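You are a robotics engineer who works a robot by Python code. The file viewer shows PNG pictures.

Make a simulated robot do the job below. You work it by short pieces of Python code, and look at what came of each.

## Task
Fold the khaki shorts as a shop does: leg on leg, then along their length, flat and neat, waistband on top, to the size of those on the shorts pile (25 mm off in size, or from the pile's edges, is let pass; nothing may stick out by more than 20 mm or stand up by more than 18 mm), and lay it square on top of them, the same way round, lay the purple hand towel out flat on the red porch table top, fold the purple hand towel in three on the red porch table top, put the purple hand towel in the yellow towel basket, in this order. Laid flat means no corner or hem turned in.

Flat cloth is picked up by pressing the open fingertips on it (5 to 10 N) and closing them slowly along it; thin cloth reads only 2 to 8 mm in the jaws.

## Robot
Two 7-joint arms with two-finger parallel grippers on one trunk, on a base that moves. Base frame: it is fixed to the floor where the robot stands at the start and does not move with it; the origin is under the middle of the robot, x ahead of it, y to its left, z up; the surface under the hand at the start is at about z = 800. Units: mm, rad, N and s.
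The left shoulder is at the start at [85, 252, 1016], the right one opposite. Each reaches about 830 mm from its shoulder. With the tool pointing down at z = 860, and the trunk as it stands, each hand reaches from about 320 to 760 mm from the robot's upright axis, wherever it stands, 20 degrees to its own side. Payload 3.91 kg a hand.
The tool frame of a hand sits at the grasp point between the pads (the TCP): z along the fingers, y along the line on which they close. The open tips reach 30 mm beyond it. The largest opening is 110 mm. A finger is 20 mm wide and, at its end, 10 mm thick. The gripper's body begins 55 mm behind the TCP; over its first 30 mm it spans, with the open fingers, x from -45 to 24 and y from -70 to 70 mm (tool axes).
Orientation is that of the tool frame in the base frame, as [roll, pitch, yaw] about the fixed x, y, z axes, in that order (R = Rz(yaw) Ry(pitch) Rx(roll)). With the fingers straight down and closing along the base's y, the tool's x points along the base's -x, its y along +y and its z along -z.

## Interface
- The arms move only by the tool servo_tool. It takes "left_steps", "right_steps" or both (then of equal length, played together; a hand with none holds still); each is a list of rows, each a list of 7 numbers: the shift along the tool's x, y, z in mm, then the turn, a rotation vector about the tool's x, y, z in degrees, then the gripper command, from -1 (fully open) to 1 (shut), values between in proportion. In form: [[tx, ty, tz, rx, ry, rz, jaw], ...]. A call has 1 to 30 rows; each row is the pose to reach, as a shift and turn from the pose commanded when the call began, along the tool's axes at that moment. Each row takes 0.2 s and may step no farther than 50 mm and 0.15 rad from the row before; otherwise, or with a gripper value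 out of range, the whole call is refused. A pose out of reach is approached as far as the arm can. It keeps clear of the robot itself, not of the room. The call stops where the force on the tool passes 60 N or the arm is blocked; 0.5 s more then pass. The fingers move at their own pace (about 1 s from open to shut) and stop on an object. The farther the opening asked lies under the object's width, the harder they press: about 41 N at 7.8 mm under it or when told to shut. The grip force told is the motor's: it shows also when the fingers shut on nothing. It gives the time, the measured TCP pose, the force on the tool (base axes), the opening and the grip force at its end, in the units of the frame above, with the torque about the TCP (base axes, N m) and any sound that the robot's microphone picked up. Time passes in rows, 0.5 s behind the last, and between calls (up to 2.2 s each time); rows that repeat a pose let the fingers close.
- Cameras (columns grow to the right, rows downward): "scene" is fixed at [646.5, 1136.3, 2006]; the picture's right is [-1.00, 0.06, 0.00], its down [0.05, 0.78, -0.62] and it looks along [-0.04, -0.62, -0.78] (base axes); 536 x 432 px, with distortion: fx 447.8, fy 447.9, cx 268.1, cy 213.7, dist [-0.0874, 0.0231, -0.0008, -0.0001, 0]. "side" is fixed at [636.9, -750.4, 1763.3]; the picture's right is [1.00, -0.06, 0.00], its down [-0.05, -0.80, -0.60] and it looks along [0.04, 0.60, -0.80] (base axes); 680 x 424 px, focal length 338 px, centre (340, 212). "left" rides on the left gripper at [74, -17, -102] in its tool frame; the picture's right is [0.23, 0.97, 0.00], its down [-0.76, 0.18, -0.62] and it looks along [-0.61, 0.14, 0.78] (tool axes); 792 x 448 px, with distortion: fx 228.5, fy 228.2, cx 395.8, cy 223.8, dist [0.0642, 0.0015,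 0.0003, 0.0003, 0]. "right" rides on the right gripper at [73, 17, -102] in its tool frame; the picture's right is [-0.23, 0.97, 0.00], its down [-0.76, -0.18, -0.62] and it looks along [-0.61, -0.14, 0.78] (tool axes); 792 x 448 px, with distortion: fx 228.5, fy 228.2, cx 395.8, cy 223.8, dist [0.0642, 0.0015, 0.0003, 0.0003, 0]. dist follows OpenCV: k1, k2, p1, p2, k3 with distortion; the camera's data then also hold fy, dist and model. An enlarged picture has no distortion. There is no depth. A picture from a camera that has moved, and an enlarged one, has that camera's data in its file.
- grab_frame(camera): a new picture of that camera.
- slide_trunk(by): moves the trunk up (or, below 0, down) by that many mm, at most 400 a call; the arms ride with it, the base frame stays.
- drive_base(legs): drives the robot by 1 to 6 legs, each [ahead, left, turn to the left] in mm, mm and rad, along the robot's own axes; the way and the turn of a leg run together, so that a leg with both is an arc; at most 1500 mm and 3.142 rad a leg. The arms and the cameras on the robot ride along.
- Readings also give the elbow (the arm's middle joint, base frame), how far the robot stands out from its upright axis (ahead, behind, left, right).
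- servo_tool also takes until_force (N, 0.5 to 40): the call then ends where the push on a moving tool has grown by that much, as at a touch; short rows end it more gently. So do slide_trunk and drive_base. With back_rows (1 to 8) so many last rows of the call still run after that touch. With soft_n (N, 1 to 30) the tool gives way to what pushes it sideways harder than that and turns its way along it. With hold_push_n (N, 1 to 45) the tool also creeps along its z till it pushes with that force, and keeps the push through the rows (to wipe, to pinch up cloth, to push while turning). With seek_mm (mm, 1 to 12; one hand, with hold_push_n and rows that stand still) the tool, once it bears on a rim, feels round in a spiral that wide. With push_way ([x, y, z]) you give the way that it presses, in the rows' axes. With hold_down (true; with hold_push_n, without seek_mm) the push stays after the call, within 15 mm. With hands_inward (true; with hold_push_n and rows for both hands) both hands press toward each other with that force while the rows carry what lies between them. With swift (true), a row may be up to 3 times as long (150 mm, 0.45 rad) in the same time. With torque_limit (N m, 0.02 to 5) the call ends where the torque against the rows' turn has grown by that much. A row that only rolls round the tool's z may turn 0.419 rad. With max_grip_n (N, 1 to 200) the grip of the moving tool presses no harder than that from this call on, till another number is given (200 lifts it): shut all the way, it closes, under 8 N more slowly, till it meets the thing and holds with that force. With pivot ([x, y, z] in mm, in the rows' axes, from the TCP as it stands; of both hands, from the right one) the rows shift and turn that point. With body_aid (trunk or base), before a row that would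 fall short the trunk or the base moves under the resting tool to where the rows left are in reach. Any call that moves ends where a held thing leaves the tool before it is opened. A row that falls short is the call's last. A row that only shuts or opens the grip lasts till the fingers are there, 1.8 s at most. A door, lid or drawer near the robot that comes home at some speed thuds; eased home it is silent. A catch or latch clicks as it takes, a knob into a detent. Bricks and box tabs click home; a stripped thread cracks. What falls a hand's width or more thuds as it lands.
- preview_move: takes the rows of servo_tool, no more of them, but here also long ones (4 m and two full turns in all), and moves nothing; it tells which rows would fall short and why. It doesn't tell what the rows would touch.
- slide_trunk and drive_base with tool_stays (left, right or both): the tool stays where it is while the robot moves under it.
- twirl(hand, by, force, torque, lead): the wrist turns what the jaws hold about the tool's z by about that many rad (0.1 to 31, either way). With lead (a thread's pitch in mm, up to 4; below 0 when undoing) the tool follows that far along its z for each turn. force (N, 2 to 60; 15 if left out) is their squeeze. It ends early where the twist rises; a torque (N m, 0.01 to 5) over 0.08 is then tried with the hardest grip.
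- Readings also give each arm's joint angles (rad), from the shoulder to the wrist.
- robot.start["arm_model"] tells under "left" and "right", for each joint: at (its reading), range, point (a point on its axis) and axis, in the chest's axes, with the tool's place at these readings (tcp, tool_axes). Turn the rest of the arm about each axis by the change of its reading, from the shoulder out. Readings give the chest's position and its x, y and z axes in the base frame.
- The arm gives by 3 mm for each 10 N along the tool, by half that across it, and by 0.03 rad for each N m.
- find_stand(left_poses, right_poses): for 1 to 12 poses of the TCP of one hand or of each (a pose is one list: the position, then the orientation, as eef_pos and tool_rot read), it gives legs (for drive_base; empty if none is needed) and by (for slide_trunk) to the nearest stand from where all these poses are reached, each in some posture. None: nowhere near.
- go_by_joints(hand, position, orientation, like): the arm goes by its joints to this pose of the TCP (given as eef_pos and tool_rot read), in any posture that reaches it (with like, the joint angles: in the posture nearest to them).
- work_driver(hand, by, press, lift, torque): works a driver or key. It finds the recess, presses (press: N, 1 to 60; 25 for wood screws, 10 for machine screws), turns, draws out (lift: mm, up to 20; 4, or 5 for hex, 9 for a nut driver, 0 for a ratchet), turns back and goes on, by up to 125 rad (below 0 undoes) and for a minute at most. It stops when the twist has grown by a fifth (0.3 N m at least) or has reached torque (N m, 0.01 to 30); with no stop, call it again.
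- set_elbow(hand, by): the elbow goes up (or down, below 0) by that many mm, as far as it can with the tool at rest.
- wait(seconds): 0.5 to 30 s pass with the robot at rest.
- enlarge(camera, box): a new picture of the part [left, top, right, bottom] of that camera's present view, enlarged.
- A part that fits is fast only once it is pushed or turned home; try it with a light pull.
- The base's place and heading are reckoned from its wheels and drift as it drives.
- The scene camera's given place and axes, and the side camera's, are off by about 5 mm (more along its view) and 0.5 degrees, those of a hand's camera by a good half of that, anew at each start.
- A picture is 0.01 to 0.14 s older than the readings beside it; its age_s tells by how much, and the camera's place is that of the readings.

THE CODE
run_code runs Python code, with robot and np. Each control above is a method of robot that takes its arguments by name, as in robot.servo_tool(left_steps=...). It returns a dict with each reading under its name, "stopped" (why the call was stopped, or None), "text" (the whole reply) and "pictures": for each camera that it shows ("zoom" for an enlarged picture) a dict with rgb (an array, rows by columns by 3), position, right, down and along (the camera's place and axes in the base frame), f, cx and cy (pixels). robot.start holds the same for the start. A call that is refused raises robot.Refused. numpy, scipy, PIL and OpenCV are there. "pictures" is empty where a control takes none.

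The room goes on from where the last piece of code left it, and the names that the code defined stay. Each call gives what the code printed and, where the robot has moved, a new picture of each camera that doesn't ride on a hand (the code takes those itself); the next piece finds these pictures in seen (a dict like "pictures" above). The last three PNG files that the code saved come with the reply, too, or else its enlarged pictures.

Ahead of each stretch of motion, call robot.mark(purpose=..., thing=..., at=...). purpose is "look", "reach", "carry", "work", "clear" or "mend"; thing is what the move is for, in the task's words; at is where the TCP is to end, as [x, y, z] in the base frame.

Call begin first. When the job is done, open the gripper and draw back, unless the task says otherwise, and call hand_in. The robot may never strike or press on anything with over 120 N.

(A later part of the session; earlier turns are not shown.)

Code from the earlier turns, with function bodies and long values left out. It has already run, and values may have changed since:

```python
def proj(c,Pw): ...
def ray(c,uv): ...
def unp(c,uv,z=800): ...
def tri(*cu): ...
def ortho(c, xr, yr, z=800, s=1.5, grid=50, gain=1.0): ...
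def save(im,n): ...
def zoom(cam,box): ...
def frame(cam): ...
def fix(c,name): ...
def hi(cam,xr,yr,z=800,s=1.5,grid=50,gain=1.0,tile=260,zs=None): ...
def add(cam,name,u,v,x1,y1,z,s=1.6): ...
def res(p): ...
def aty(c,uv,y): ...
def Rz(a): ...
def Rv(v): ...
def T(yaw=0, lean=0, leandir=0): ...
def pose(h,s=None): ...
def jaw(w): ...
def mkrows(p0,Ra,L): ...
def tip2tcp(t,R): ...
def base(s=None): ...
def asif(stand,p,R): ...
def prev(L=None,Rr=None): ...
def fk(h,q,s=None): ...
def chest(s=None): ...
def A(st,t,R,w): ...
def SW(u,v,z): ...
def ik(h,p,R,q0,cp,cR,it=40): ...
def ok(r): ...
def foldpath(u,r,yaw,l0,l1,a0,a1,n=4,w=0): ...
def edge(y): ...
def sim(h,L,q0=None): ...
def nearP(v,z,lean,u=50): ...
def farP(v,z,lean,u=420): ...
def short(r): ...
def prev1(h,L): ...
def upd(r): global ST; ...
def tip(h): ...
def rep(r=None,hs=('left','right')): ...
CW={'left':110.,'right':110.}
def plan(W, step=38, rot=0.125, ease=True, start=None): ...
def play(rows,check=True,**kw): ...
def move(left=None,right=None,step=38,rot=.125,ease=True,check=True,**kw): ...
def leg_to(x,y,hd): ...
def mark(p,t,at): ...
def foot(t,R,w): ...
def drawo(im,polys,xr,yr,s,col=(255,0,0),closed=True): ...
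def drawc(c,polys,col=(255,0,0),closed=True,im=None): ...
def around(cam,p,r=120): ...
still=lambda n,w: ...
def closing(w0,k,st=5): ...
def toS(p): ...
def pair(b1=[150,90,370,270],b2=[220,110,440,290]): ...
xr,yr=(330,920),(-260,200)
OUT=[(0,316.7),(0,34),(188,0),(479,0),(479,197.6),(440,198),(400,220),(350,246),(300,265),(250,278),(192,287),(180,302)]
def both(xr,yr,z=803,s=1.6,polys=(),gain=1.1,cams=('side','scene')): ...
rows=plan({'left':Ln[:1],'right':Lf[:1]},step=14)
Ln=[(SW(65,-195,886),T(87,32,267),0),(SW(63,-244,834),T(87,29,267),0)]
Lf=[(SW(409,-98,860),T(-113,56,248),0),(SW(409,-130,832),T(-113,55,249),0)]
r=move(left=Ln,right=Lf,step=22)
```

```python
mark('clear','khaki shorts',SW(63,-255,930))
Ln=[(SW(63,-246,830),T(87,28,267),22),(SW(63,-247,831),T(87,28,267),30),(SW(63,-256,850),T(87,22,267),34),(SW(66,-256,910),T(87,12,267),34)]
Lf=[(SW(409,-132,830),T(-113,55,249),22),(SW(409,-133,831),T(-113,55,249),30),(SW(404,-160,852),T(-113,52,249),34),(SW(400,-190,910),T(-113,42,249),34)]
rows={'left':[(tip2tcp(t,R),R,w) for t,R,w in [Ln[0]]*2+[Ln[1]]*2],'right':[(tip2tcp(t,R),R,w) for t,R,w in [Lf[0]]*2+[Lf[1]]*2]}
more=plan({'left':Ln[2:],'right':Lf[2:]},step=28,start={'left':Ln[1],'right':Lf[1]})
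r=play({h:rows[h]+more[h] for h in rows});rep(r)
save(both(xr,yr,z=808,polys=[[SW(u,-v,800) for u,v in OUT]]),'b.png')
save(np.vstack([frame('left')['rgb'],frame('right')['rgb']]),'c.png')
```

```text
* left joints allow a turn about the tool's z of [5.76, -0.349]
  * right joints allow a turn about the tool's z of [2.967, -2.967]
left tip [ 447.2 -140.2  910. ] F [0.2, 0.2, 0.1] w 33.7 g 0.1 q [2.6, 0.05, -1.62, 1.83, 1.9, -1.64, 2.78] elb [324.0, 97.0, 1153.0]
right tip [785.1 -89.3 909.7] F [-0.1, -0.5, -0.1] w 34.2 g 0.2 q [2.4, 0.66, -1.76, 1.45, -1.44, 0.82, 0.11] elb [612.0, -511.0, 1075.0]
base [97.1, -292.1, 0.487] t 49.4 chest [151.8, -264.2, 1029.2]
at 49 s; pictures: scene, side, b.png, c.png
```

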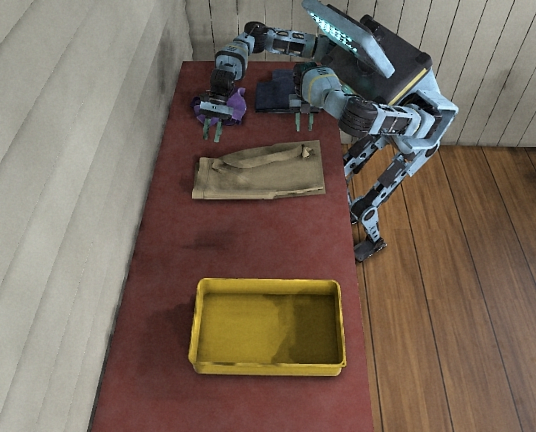

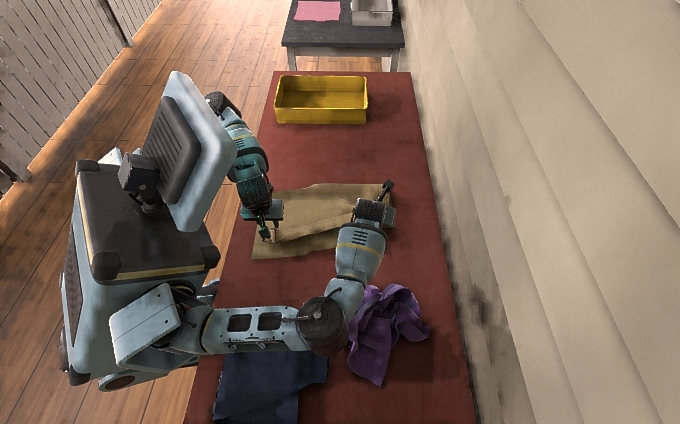

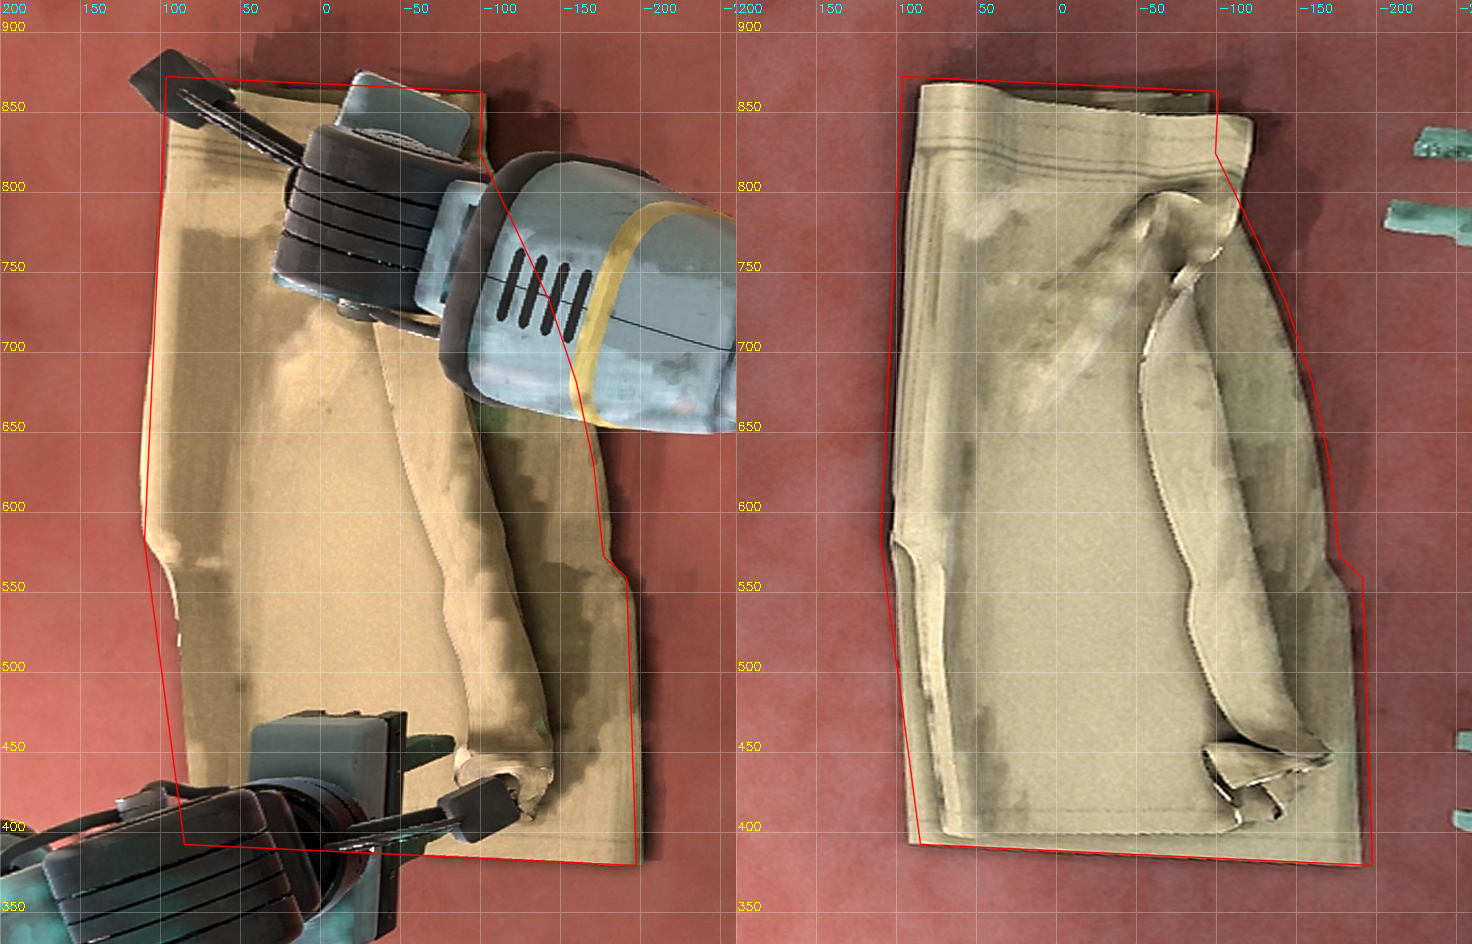

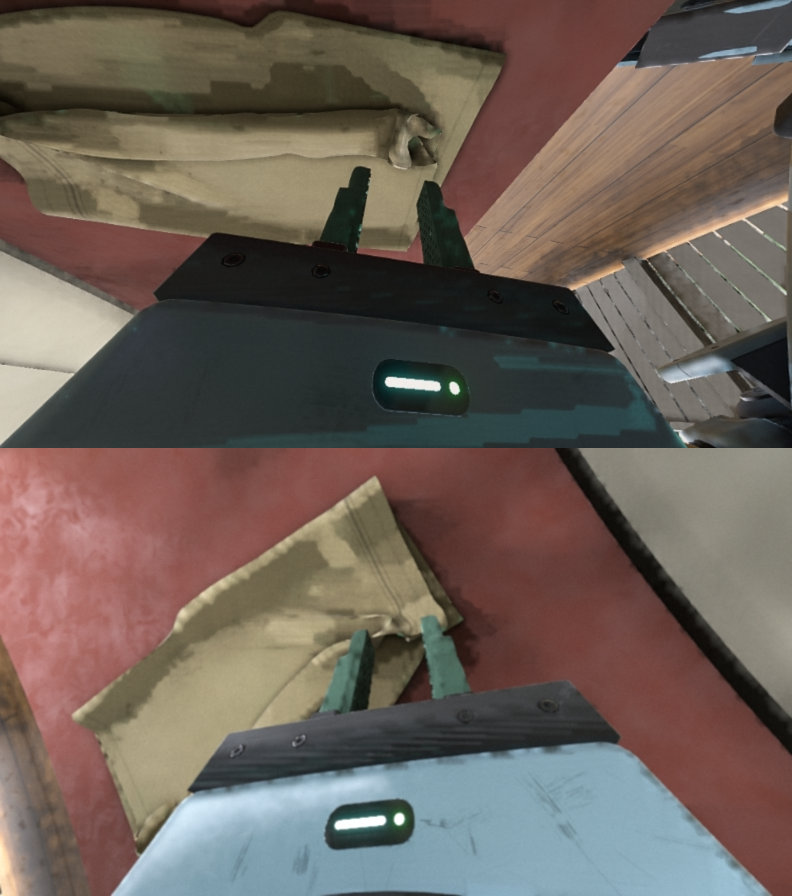

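```python
A1=around('scene',[450,-130,815],70);A2=around('side',[480,-110,815],90);A3=around('left',[450,-130,815],70)
save(np.hstack([A1['rgb'][:424],A2['rgb']]),'a.png');save(A3['rgb'],'b.png')
xr2,yr2=(370,870),(-220,0)
save(np.hstack([hi(c,xr2,yr2,z=820,s=1.7,gain=1.2) for c in('side','scene','left','right')]),'c.png')
```

```text
at 49 s; pictures: a.png, b.png, c.png
```

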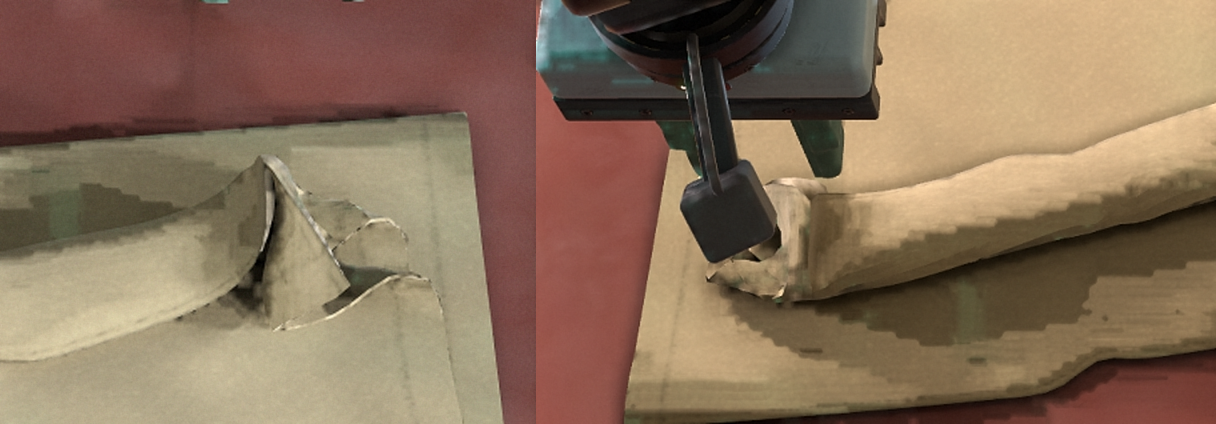

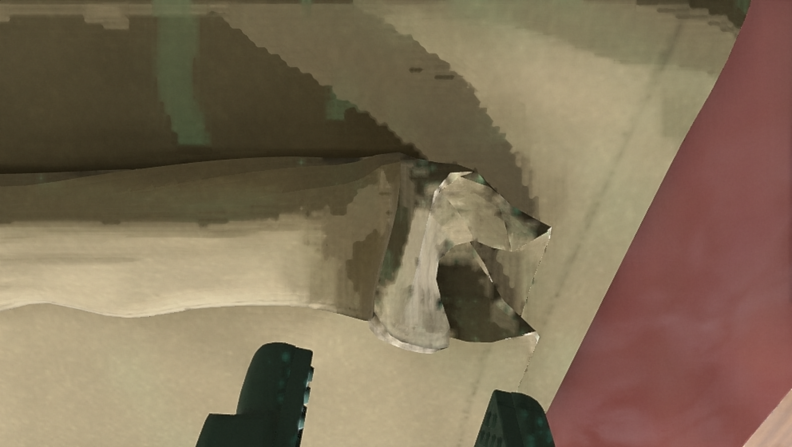

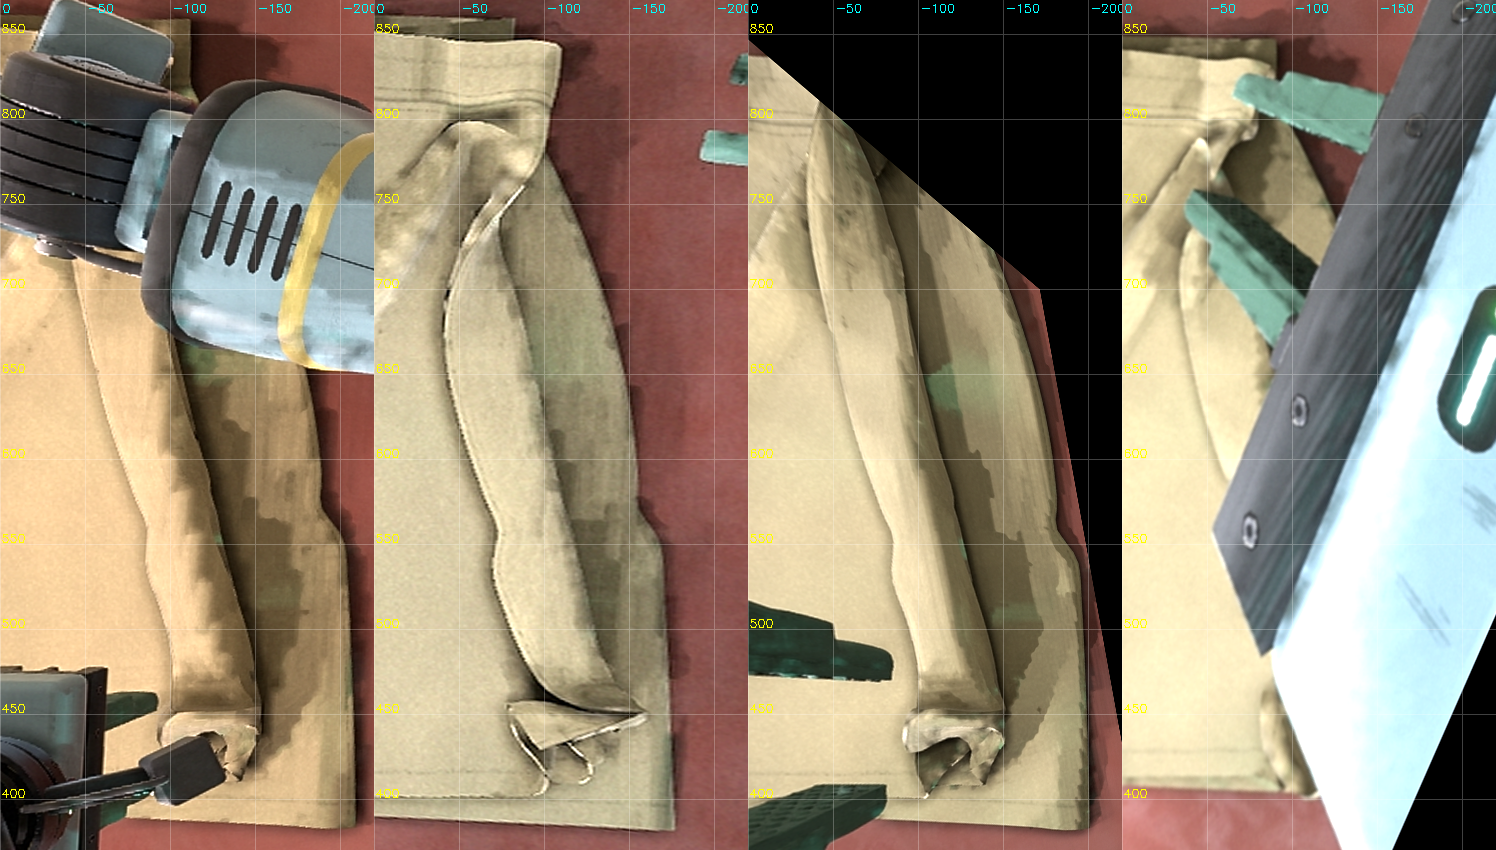

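```python
offR=np.array([10,-4,0.])
RH=T(60,18,150)
Lh=[((520,-40,915),T(75,8,200),10),((598,55,860),RH,0),((600,58,818),RH,0)]
print(prev1('left',[(tip2tcp(t,R),R,w) for t,R,w in Lh]))
path=[(772,-38,810),(715,-72,810),(650,-92,810),(590,-108,810),(520,-127,810),(460,-142,810),(415,-165,810),(375,-195,812)]
for ln0,ln1,yw1 in[(15,0,-113),(15,10,-113),(15,20,-113)]:
    L=[(np.array(p)-offR,T(-113+(yw1+113)*i/7,ln0+(ln1-ln0)*i/7,249+ (60*i/7)),0) for i,p in enumerate(path)]
    print(prev([(tip2tcp(t,R),R,w) for t,R,w in Lh+[Lh[-1]]*5],[(tip2tcp(t,R),R,w) for t,R,w in L])['text'])
```

```text
[]
every row is in reach
every row is in reach
every row is in reach
at 49 s; pictures: scene, side
```

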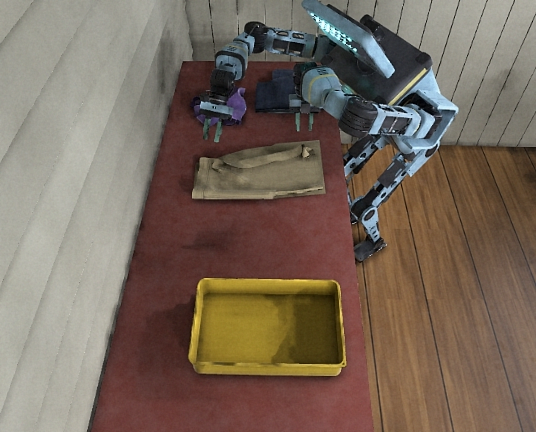

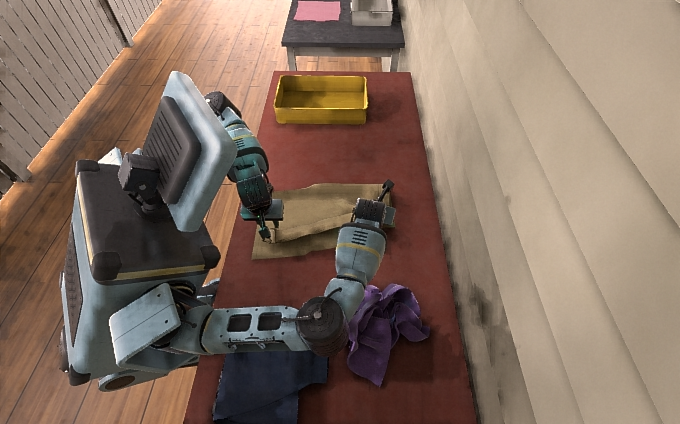

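```python
mark('mend','khaki shorts',(600,58,840))
RP=T(-113,15,249)
P_=[np.array(p,float)-offR+[0,0,.5] for p in path]
r=move(left=[((520,-45,910),T(75,8,200),12),((594,50,860),RH,0),((600,58,815),RH,0)],
       right=[(tip('right')*.5+P_[0]*.5+[0,0,25],T(-113,28,249),12),(P_[0]+[0,4,35],RP,0),(P_[0]+[0,0,8],RP,0)],step=30)
r=upd(robot.servo_tool(left_steps=still(6,0),hold_push_n=4,hold_down=True));rep(r)
mark('mend','khaki shorts',P_[3]+[0,0,30])
r=move(right=[(P_[0]+[-8,-4,0],RP,0)]+[(p,RP,0) for p in P_[1:4]],step=18);rep(r)
save(np.hstack([hi(c,(350,880),(-240,120),z=810,s=1.5,gain=1.2) for c in('side','scene')]),'c.png')
save(np.vstack([frame('left')['rgb'],frame('right')['rgb']]),'a.png')
```

```text
* left_mean force [-0.12, 0.41, 1.51]
  * left_still pressing with 4
  * right_mean force [-0.31, -0.26, 0.21]
  * left joints allow a turn about the tool's z of [4.538, -1.396]
left tip [601.8  57.1 810.1] F [-0.5, 0.8, 3.7] w 0.0 g 31.1 q [2.21, 0.47, -1.61, 1.49, 1.6, -1.23, 1.58] elb [264.0, 221.0, 1026.0]
right tip [761.8 -34.4 818.6] F [-0.3, -0.3, 0.1] w 0.0 g 28.5 q [2.32, 0.2, -1.85, 0.91, -1.3, 1.2, -0.01] elb [593.0, -358.0, 1056.0]
base [97.1, -292.1, 0.487] t 53.8 chest [151.6, -264.3, 1029.0]
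  * left_still pressing with 4
  * right joints allow a turn about the tool's z of [2.269, -3.665]
left tip [601.8  57.  810.2] F [-0.7, 0.5, 3.6] w 0.0 g 31.8 q [2.21, 0.47, -1.61, 1.49, 1.6, -1.24, 1.58] elb [264.0, 221.0, 1026.0]
right tip [ 580.2 -103.5  812. ] F [0.8, 0.2, 0.5] w 0.0 g 28.5 q [2.52, 0.46, -1.96, 1.88, -1.5, 1.06, 0.71] elb [603.0, -449.0, 1110.0]
base [97.1, -292.1, 0.487] t 57.1 chest [151.6, -264.4, 1028.2]
at 57 s; pictures: scene, side, c.png, a.png
```

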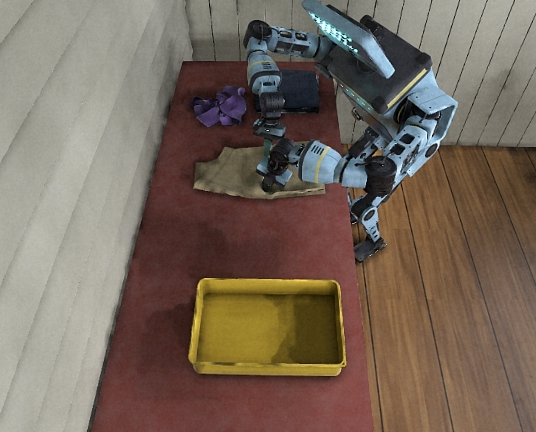

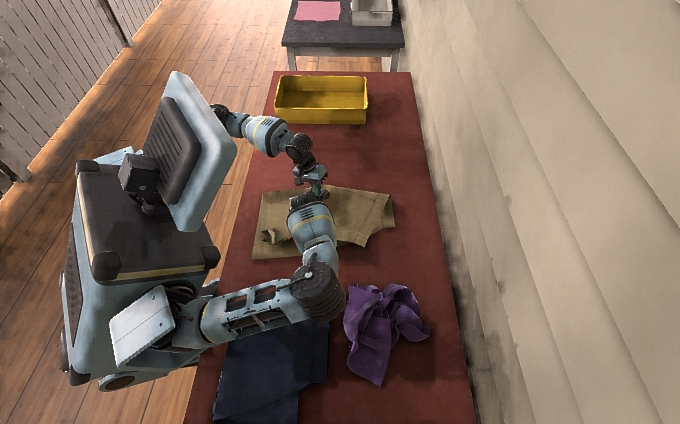

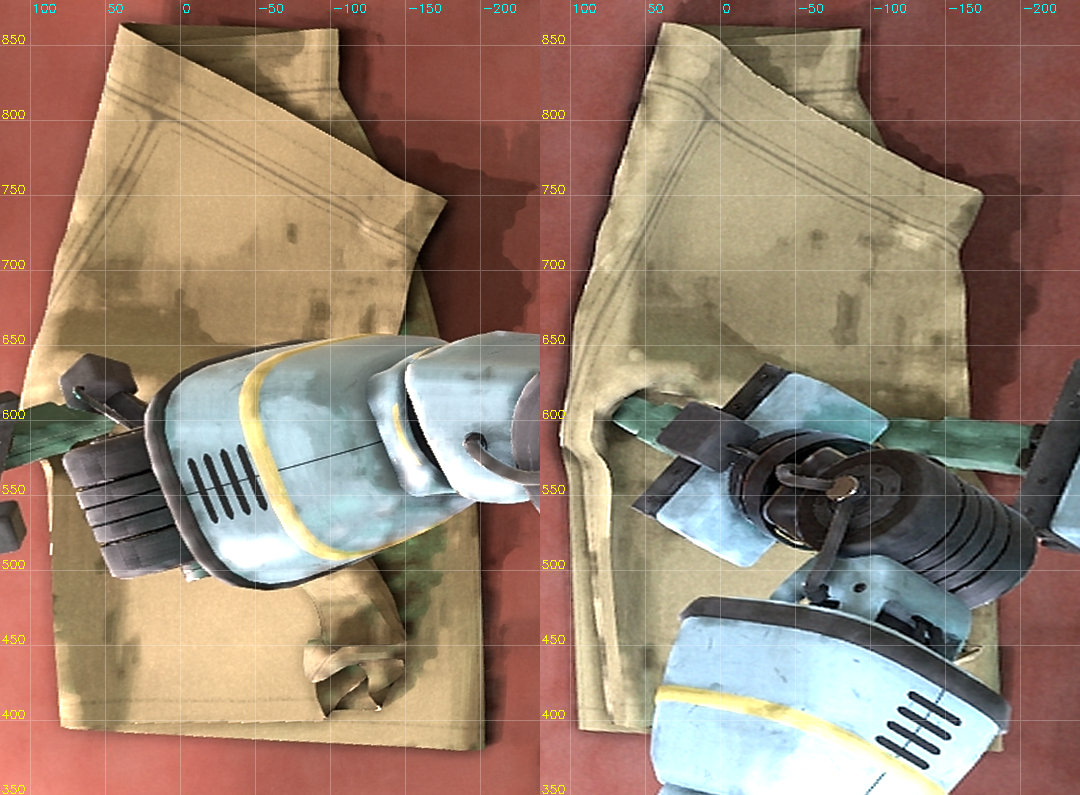

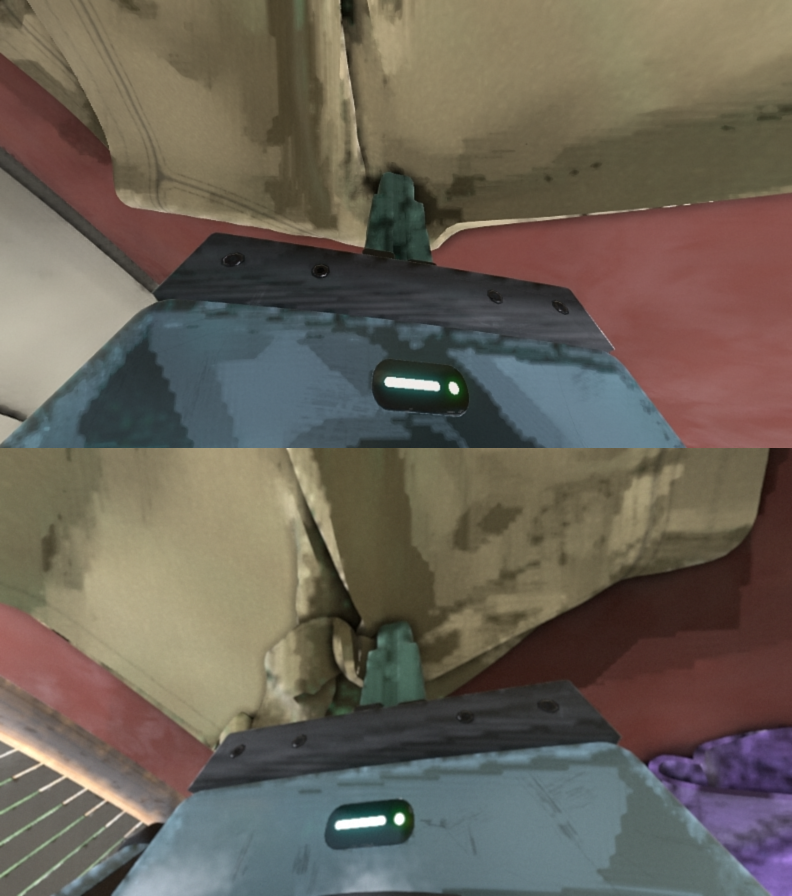

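```python
mark('mend','khaki shorts',(735,-150,890))
RW=T(-113,8,249)
r=move(right=[(tip('right')+[8,0,25],RP,0),((650,-125,875),T(-113,12,249),20),((722,-160,868),RW,40)],step=30);rep(r)
save(np.hstack([hi(c,(350,880),(-240,120),z=810,s=1.5,gain=1.2) for c in('side','scene','right')]),'c.png')
save(np.vstack([frame('left')['rgb'],frame('right')['rgb']]),'a.png')
```

```text
* left_still pressing with 4
  * right joints allow a turn about the tool's z of [3.142, -3.142]
left tip [602.1  56.9 810.1] F [-0.8, 0.5, 3.9] w 0.0 g 32.0 q [2.21, 0.47, -1.61, 1.49, 1.6, -1.24, 1.58] elb [264.0, 221.0, 1026.0]
right tip [ 721.5 -160.7  867.5] F [0.0, -0.5, 0.3] w 41.0 g 0.1 q [2.52, 0.55, -1.91, 1.44, -1.28, 1.33, 0.15] elb [605.0, -478.0, 1109.0]
base [97.1, -292.1, 0.487] t 59.7 chest [151.5, -264.5, 1028.7]
at 60 s; pictures: scene, side, c.png, a.png
```

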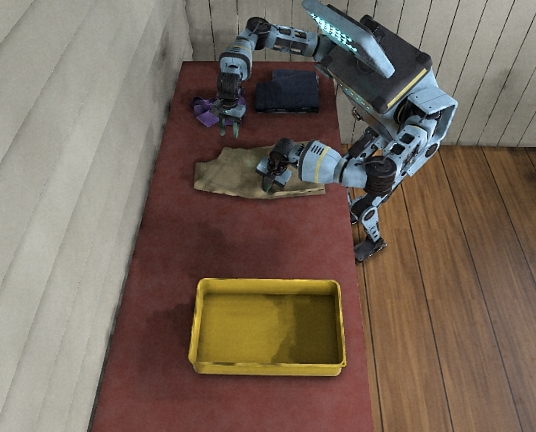

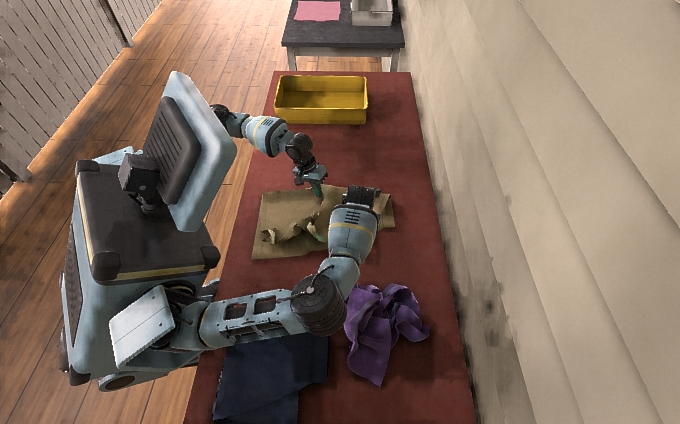

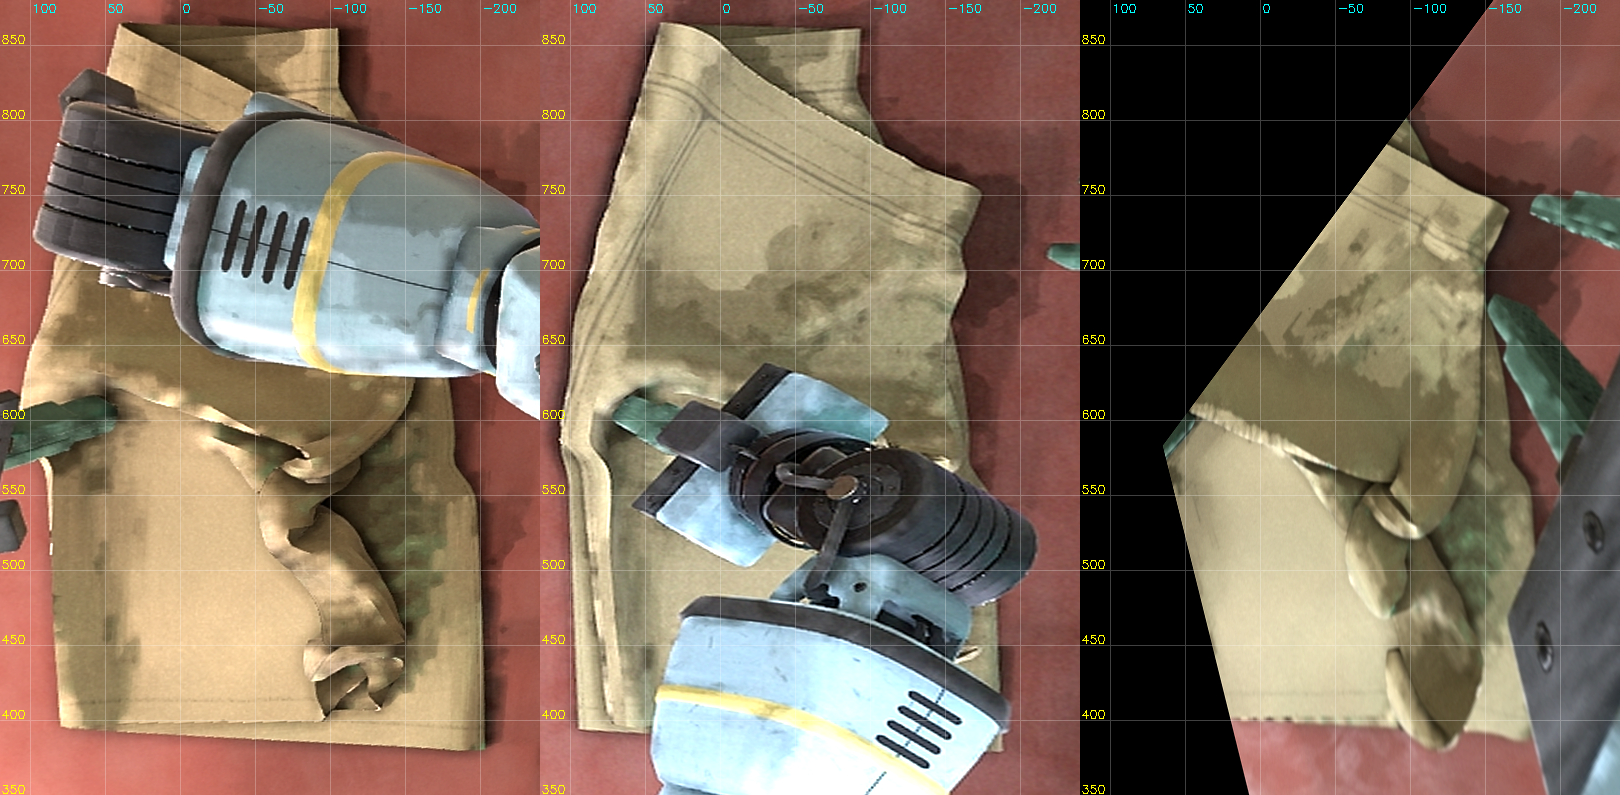

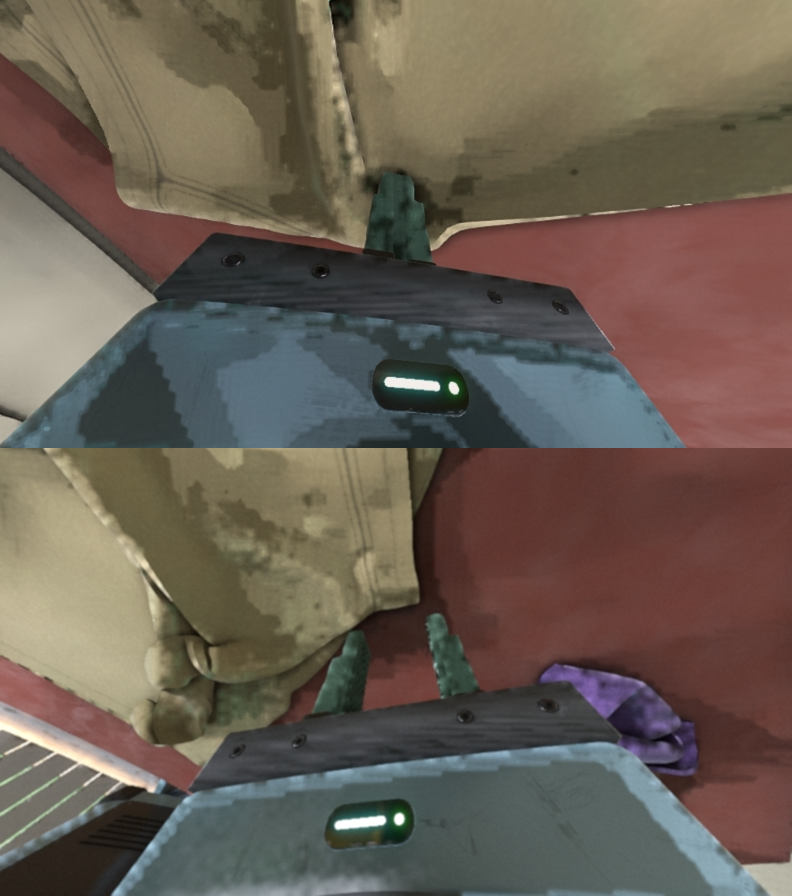

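```python
def press(h,n,rows_n=5,w=None,**kw):
    w=CW[h] if w is None else w
    return upd(robot.servo_tool(**{h+'_steps':still(rows_n,w)},hold_push_n=n,**kw))
RW=T(-113,6,249)
mark('mend','khaki shorts',(824,-116,832))
r=move(right=[((729,-157,835),RW,0),((731,-156,810),RW,0)],step=25)
r=press('right',3,6);rep(r,('right',))
z=tip('right')[2]
r=move(right=[((775,-148,z),T(-107,6,253),0),((806,-131,z),T(-100,6,260),0),((824,-117,z),T(-96,6,264),0)],step=12,hold_push_n=3);rep(r)
save(np.hstack([hi(c,(350,880),(-240,120),z=810,s=1.5,gain=1.2) for c in('side','scene')]),'c.png')
save(np.vstack([frame('left')['rgb'],frame('right')['rgb']]),'a.png')
```

```text
* left_mean force [-0.84, 0.47, 3.96]
  * left_still pressing with 4
  * right_mean force [-0.18, -0.54, 0.37]
  * right joints allow a turn about the tool's z of [2.967, -3.142]
right tip [ 731.1 -155.   804. ] F [-0.4, -0.5, 0.4] w 0.0 g 31.7 q [2.41, 0.51, -1.93, 1.38, -1.33, 1.26, 0.13] elb [612.0, -461.0, 1076.0]
base [97.1, -292.1, 0.487] t 62.6 chest [151.5, -264.5, 1028.7]
  * left_still pressing with 4
  * right joints allow a turn about the tool's z of [3.665, -2.269]
left tip [602.   56.9 810.1] F [-0.3, 0.4, 3.9] w 0.0 g 31.6 q [2.21, 0.47, -1.61, 1.49, 1.6, -1.23, 1.58] elb [264.0, 221.0, 1026.0]
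right tip [ 823.5 -116.8  800.4] F [-1.4, -0.5, 2.0] w 0.0 g 32.0 q [2.24, 0.13, -1.83, 0.44, -1.25, 1.44, -0.69] elb [586.0, -336.0, 1028.0]
base [97.1, -292.1, 0.487] t 65.2 chest [151.3, -264.4, 1028.7]
at 65 s; pictures: scene, side, c.png, a.png
```

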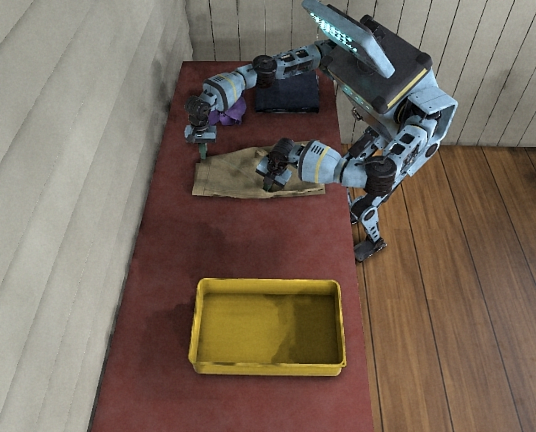

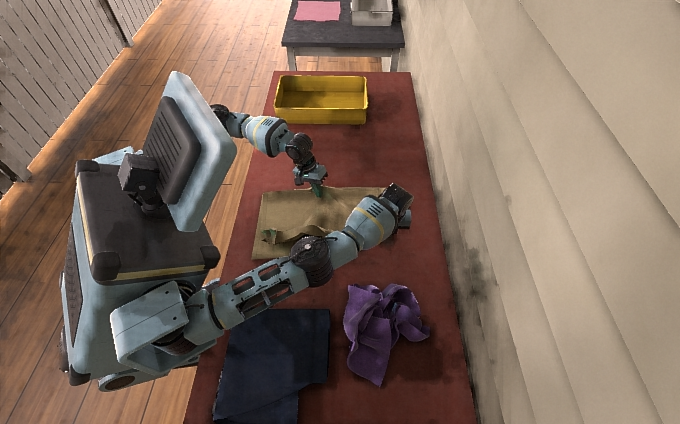

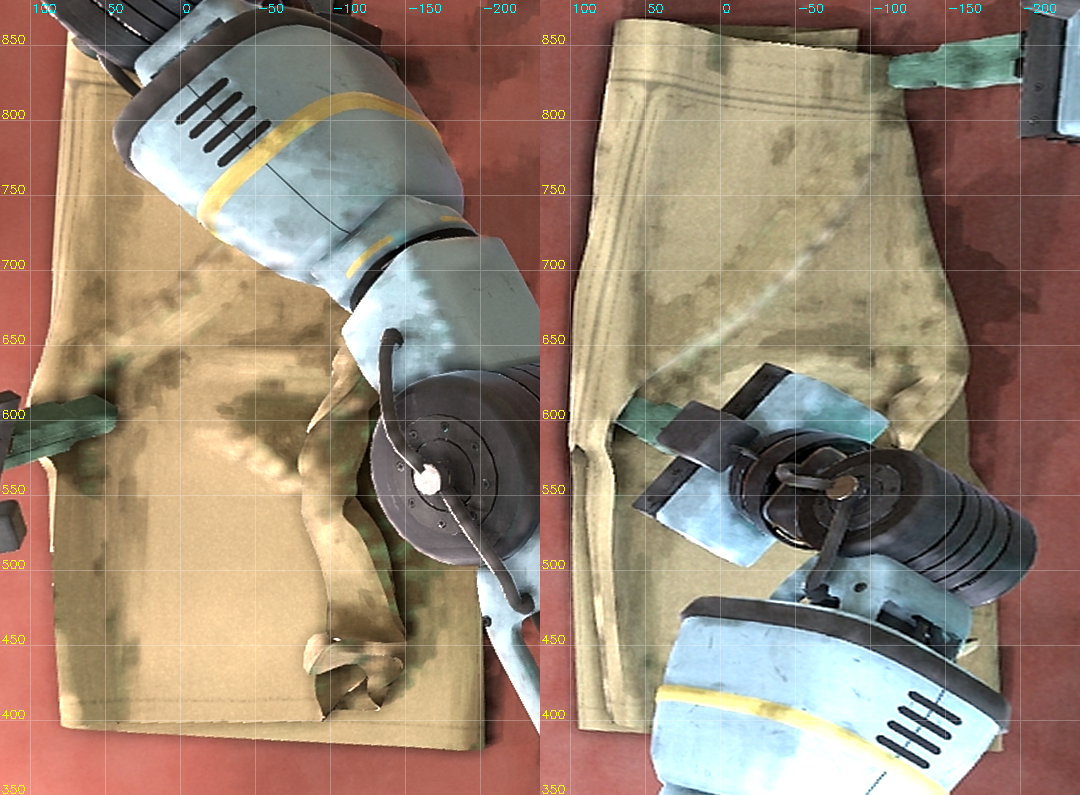

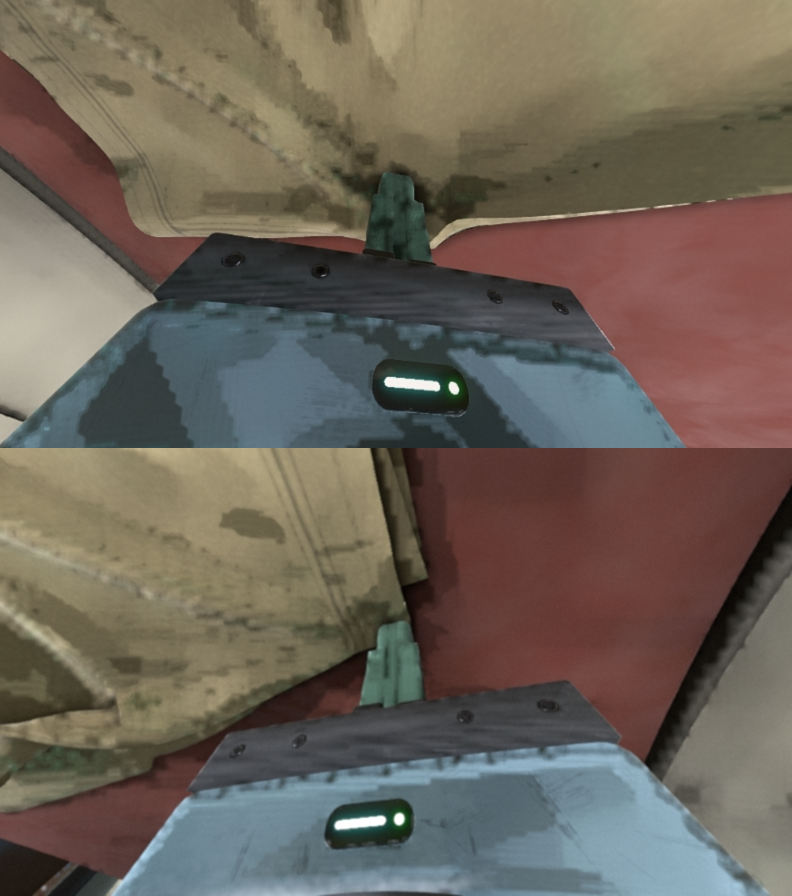

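```python
RW=T(-96,16,255)
mark('mend','khaki shorts',(838,-50,838))
t=tip('right')
r=move(right=[(t+[0,4,14],T(-96,9,260),0),((824,-84,822),RW,0),((824,-80,809),RW,0)],step=14,ease=False)
r=press('right',2,7);rep(r,('right',))
z=tip('right')[2]
r=move(right=[((836,-52,z),T(-93,16,255),0)],step=7,hold_push_n=2);rep(r)
save(np.hstack([hi(c,(350,880),(-240,120),z=808,s=1.5,gain=1.2) for c in('side','scene','right')]),'c.png')
```

```text
* left_mean force [-0.45, 0.1, 3.99]
  * left_still pressing with 4
  * right_mean force [-0.06, -0.69, 0.6]
  * right joints allow a turn about the tool's z of [3.665, -2.443]
right tip [824.6 -79.3 805.2] F [-0.6, -0.7, 1.3] w 0.0 g 31.9 q [2.24, 0.21, -1.78, 0.64, -1.26, 1.25, -0.58] elb [596.0, -360.0, 1032.0]
base [97.1, -292.1, 0.487] t 68.3 chest [151.4, -264.5, 1028.7]
NOT RUN right hand would fall short: row 5, 6, 7 (row 5: the arm is stretched; short by 4.0 mm and 0.0 rad; the last pose is in reach with the trunk moved by -50.0 mm; with body_aid the robot looks for a place from which the rows are in reach)
Traceback (most recent call last):
  File "code34", line 8, in <module>
    r=move(right=[((836,-52,z),T(-93,16,255),0)],step=7,hold_push_n=2);rep(r)
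  File "code13", line 56, in move
    return play(plan(W,step,rot,ease),check,**kw)
  File "code13", line 49, in play
    if short(pv): print('NOT RUN',pv['text']);raise RuntimeError('preview')
                                              ^^^^^^^^^^^^^^^^^^^^^^^^^^^^^
RuntimeError: preview
at 68 s; pictures: scene, side
```

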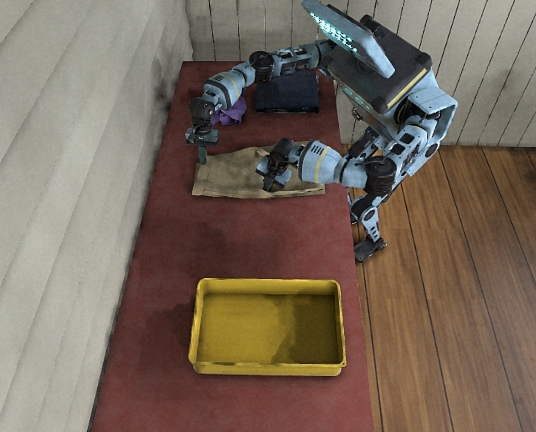

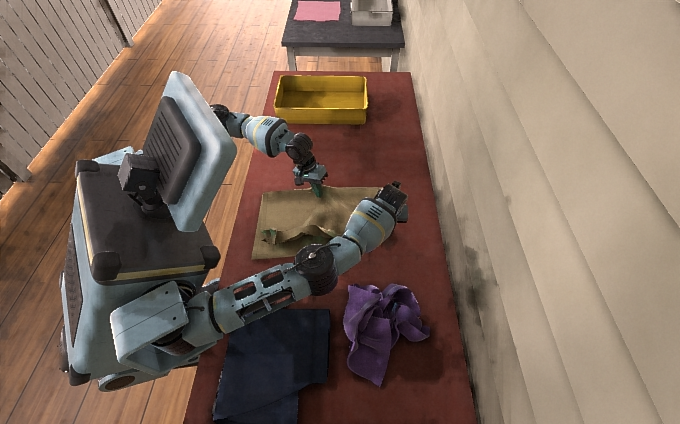

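```python
z=tip('right')[2]
r=move(right=[((837,-52,z+1.2),T(-95,24,250),0)],step=7,hold_push_n=2);rep(r)
save(np.hstack([hi(c,(350,880),(-240,120),z=808,s=1.5,gain=1.2) for c in('side','scene','right')]),'c.png')
```

```text
* left_still pressing with 4
  * right joints allow a turn about the tool's z of [3.665, -2.269]
left tip [602.2  56.8 810.1] F [-0.5, 0.3, 4.1] w 0.0 g 31.9 q [2.21, 0.47, -1.61, 1.49, 1.6, -1.23, 1.58] elb [264.0, 221.0, 1026.0]
right tip [836.7 -52.5 809.1] F [-0.2, -0.8, 0.3] w 0.0 g 31.8 q [2.22, 0.22, -1.75, 0.66, -1.27, 1.1, -0.6] elb [597.0, -363.0, 1026.0]
base [97.1, -292.1, 0.487] t 70.2 chest [151.5, -264.6, 1028.7]
at 70 s; pictures: scene, side, c.png
```

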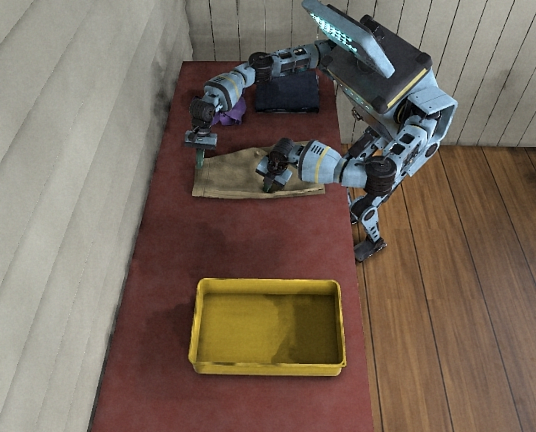

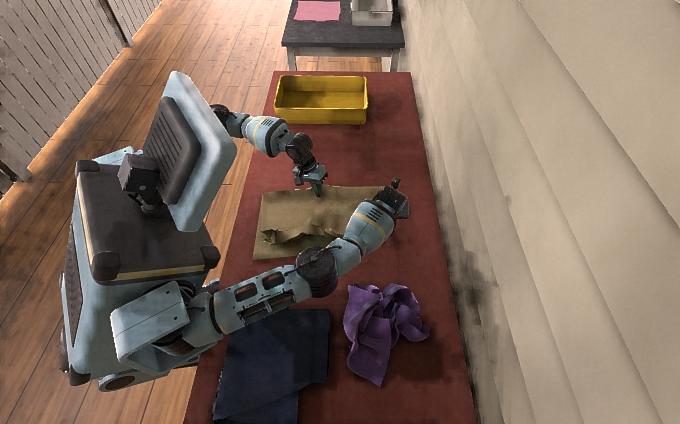

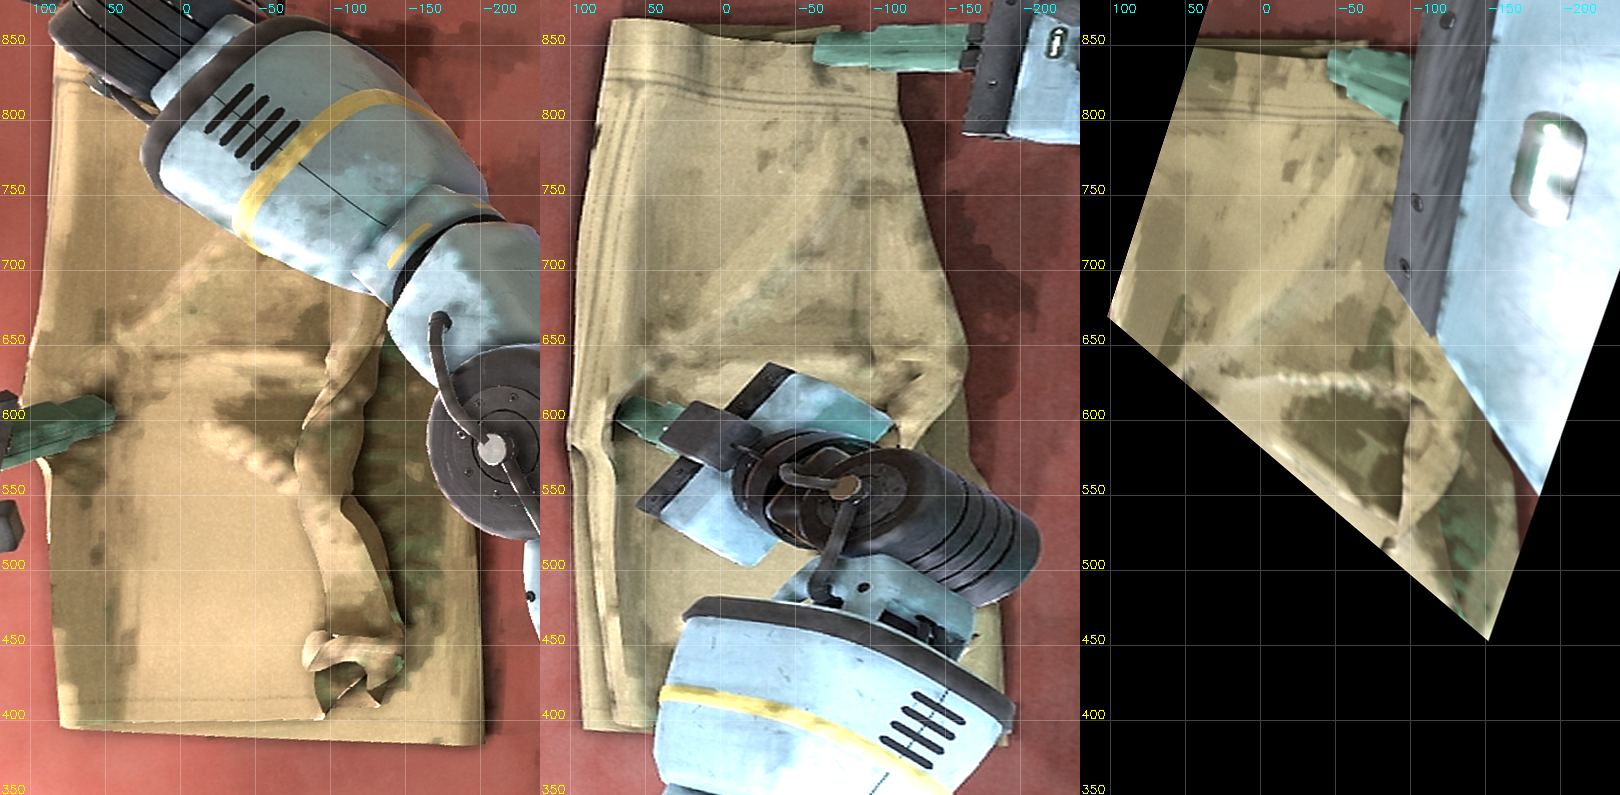

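```python
RW=T(-95,24,250)
mark('mend','khaki shorts',(824,-45,835))
r=move(right=[((825,-60,808),RW,0)],step=10,ease=False)
r=press('right',3,6);rep(r,('right',))
z=tip('right')[2]
r=move(right=[((831,-38,z),RW,0)],step=6,hold_push_n=3);rep(r)
save(np.hstack([hi(c,(350,880),(-240,120),z=808,s=1.5,gain=1.2) for c in('side','scene','right')]),'c.png')
```

```text
* left_mean force [-0.31, 0.21, 3.89]
  * left_still pressing with 4
  * right_mean force [0.69, -0.65, 2.21]
  * right joints allow a turn about the tool's z of [3.665, -2.443]
right tip [824.6 -60.2 807.5] F [0.8, -0.6, 2.6] w 0.0 g 32.0 q [2.24, 0.3, -1.77, 0.83, -1.3, 1.07, -0.51] elb [605.0, -387.0, 1031.0]
base [97.1, -292.1, 0.487] t 72.3 chest [151.4, -264.6, 1028.7]
  * left_still pressing with 4
  * right joints allow a turn about the tool's z of [3.665, -2.443]
left tip [602.1  56.8 810.1] F [-0.3, 0.1, 4.0] w 0.0 g 31.9 q [2.21, 0.47, -1.61, 1.49, 1.6, -1.23, 1.58] elb [264.0, 221.0, 1026.0]
right tip [830.6 -38.8 808.9] F [0.1, -1.1, 0.6] w 0.0 g 32.3 q [2.22, 0.18, -1.75, 0.63, -1.28, 1.1, -0.58] elb [592.0, -350.0, 1025.0]
base [97.1, -292.1, 0.487] t 73.8 chest [151.5, -264.5, 1028.7]
at 74 s; pictures: scene, side, c.png
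```

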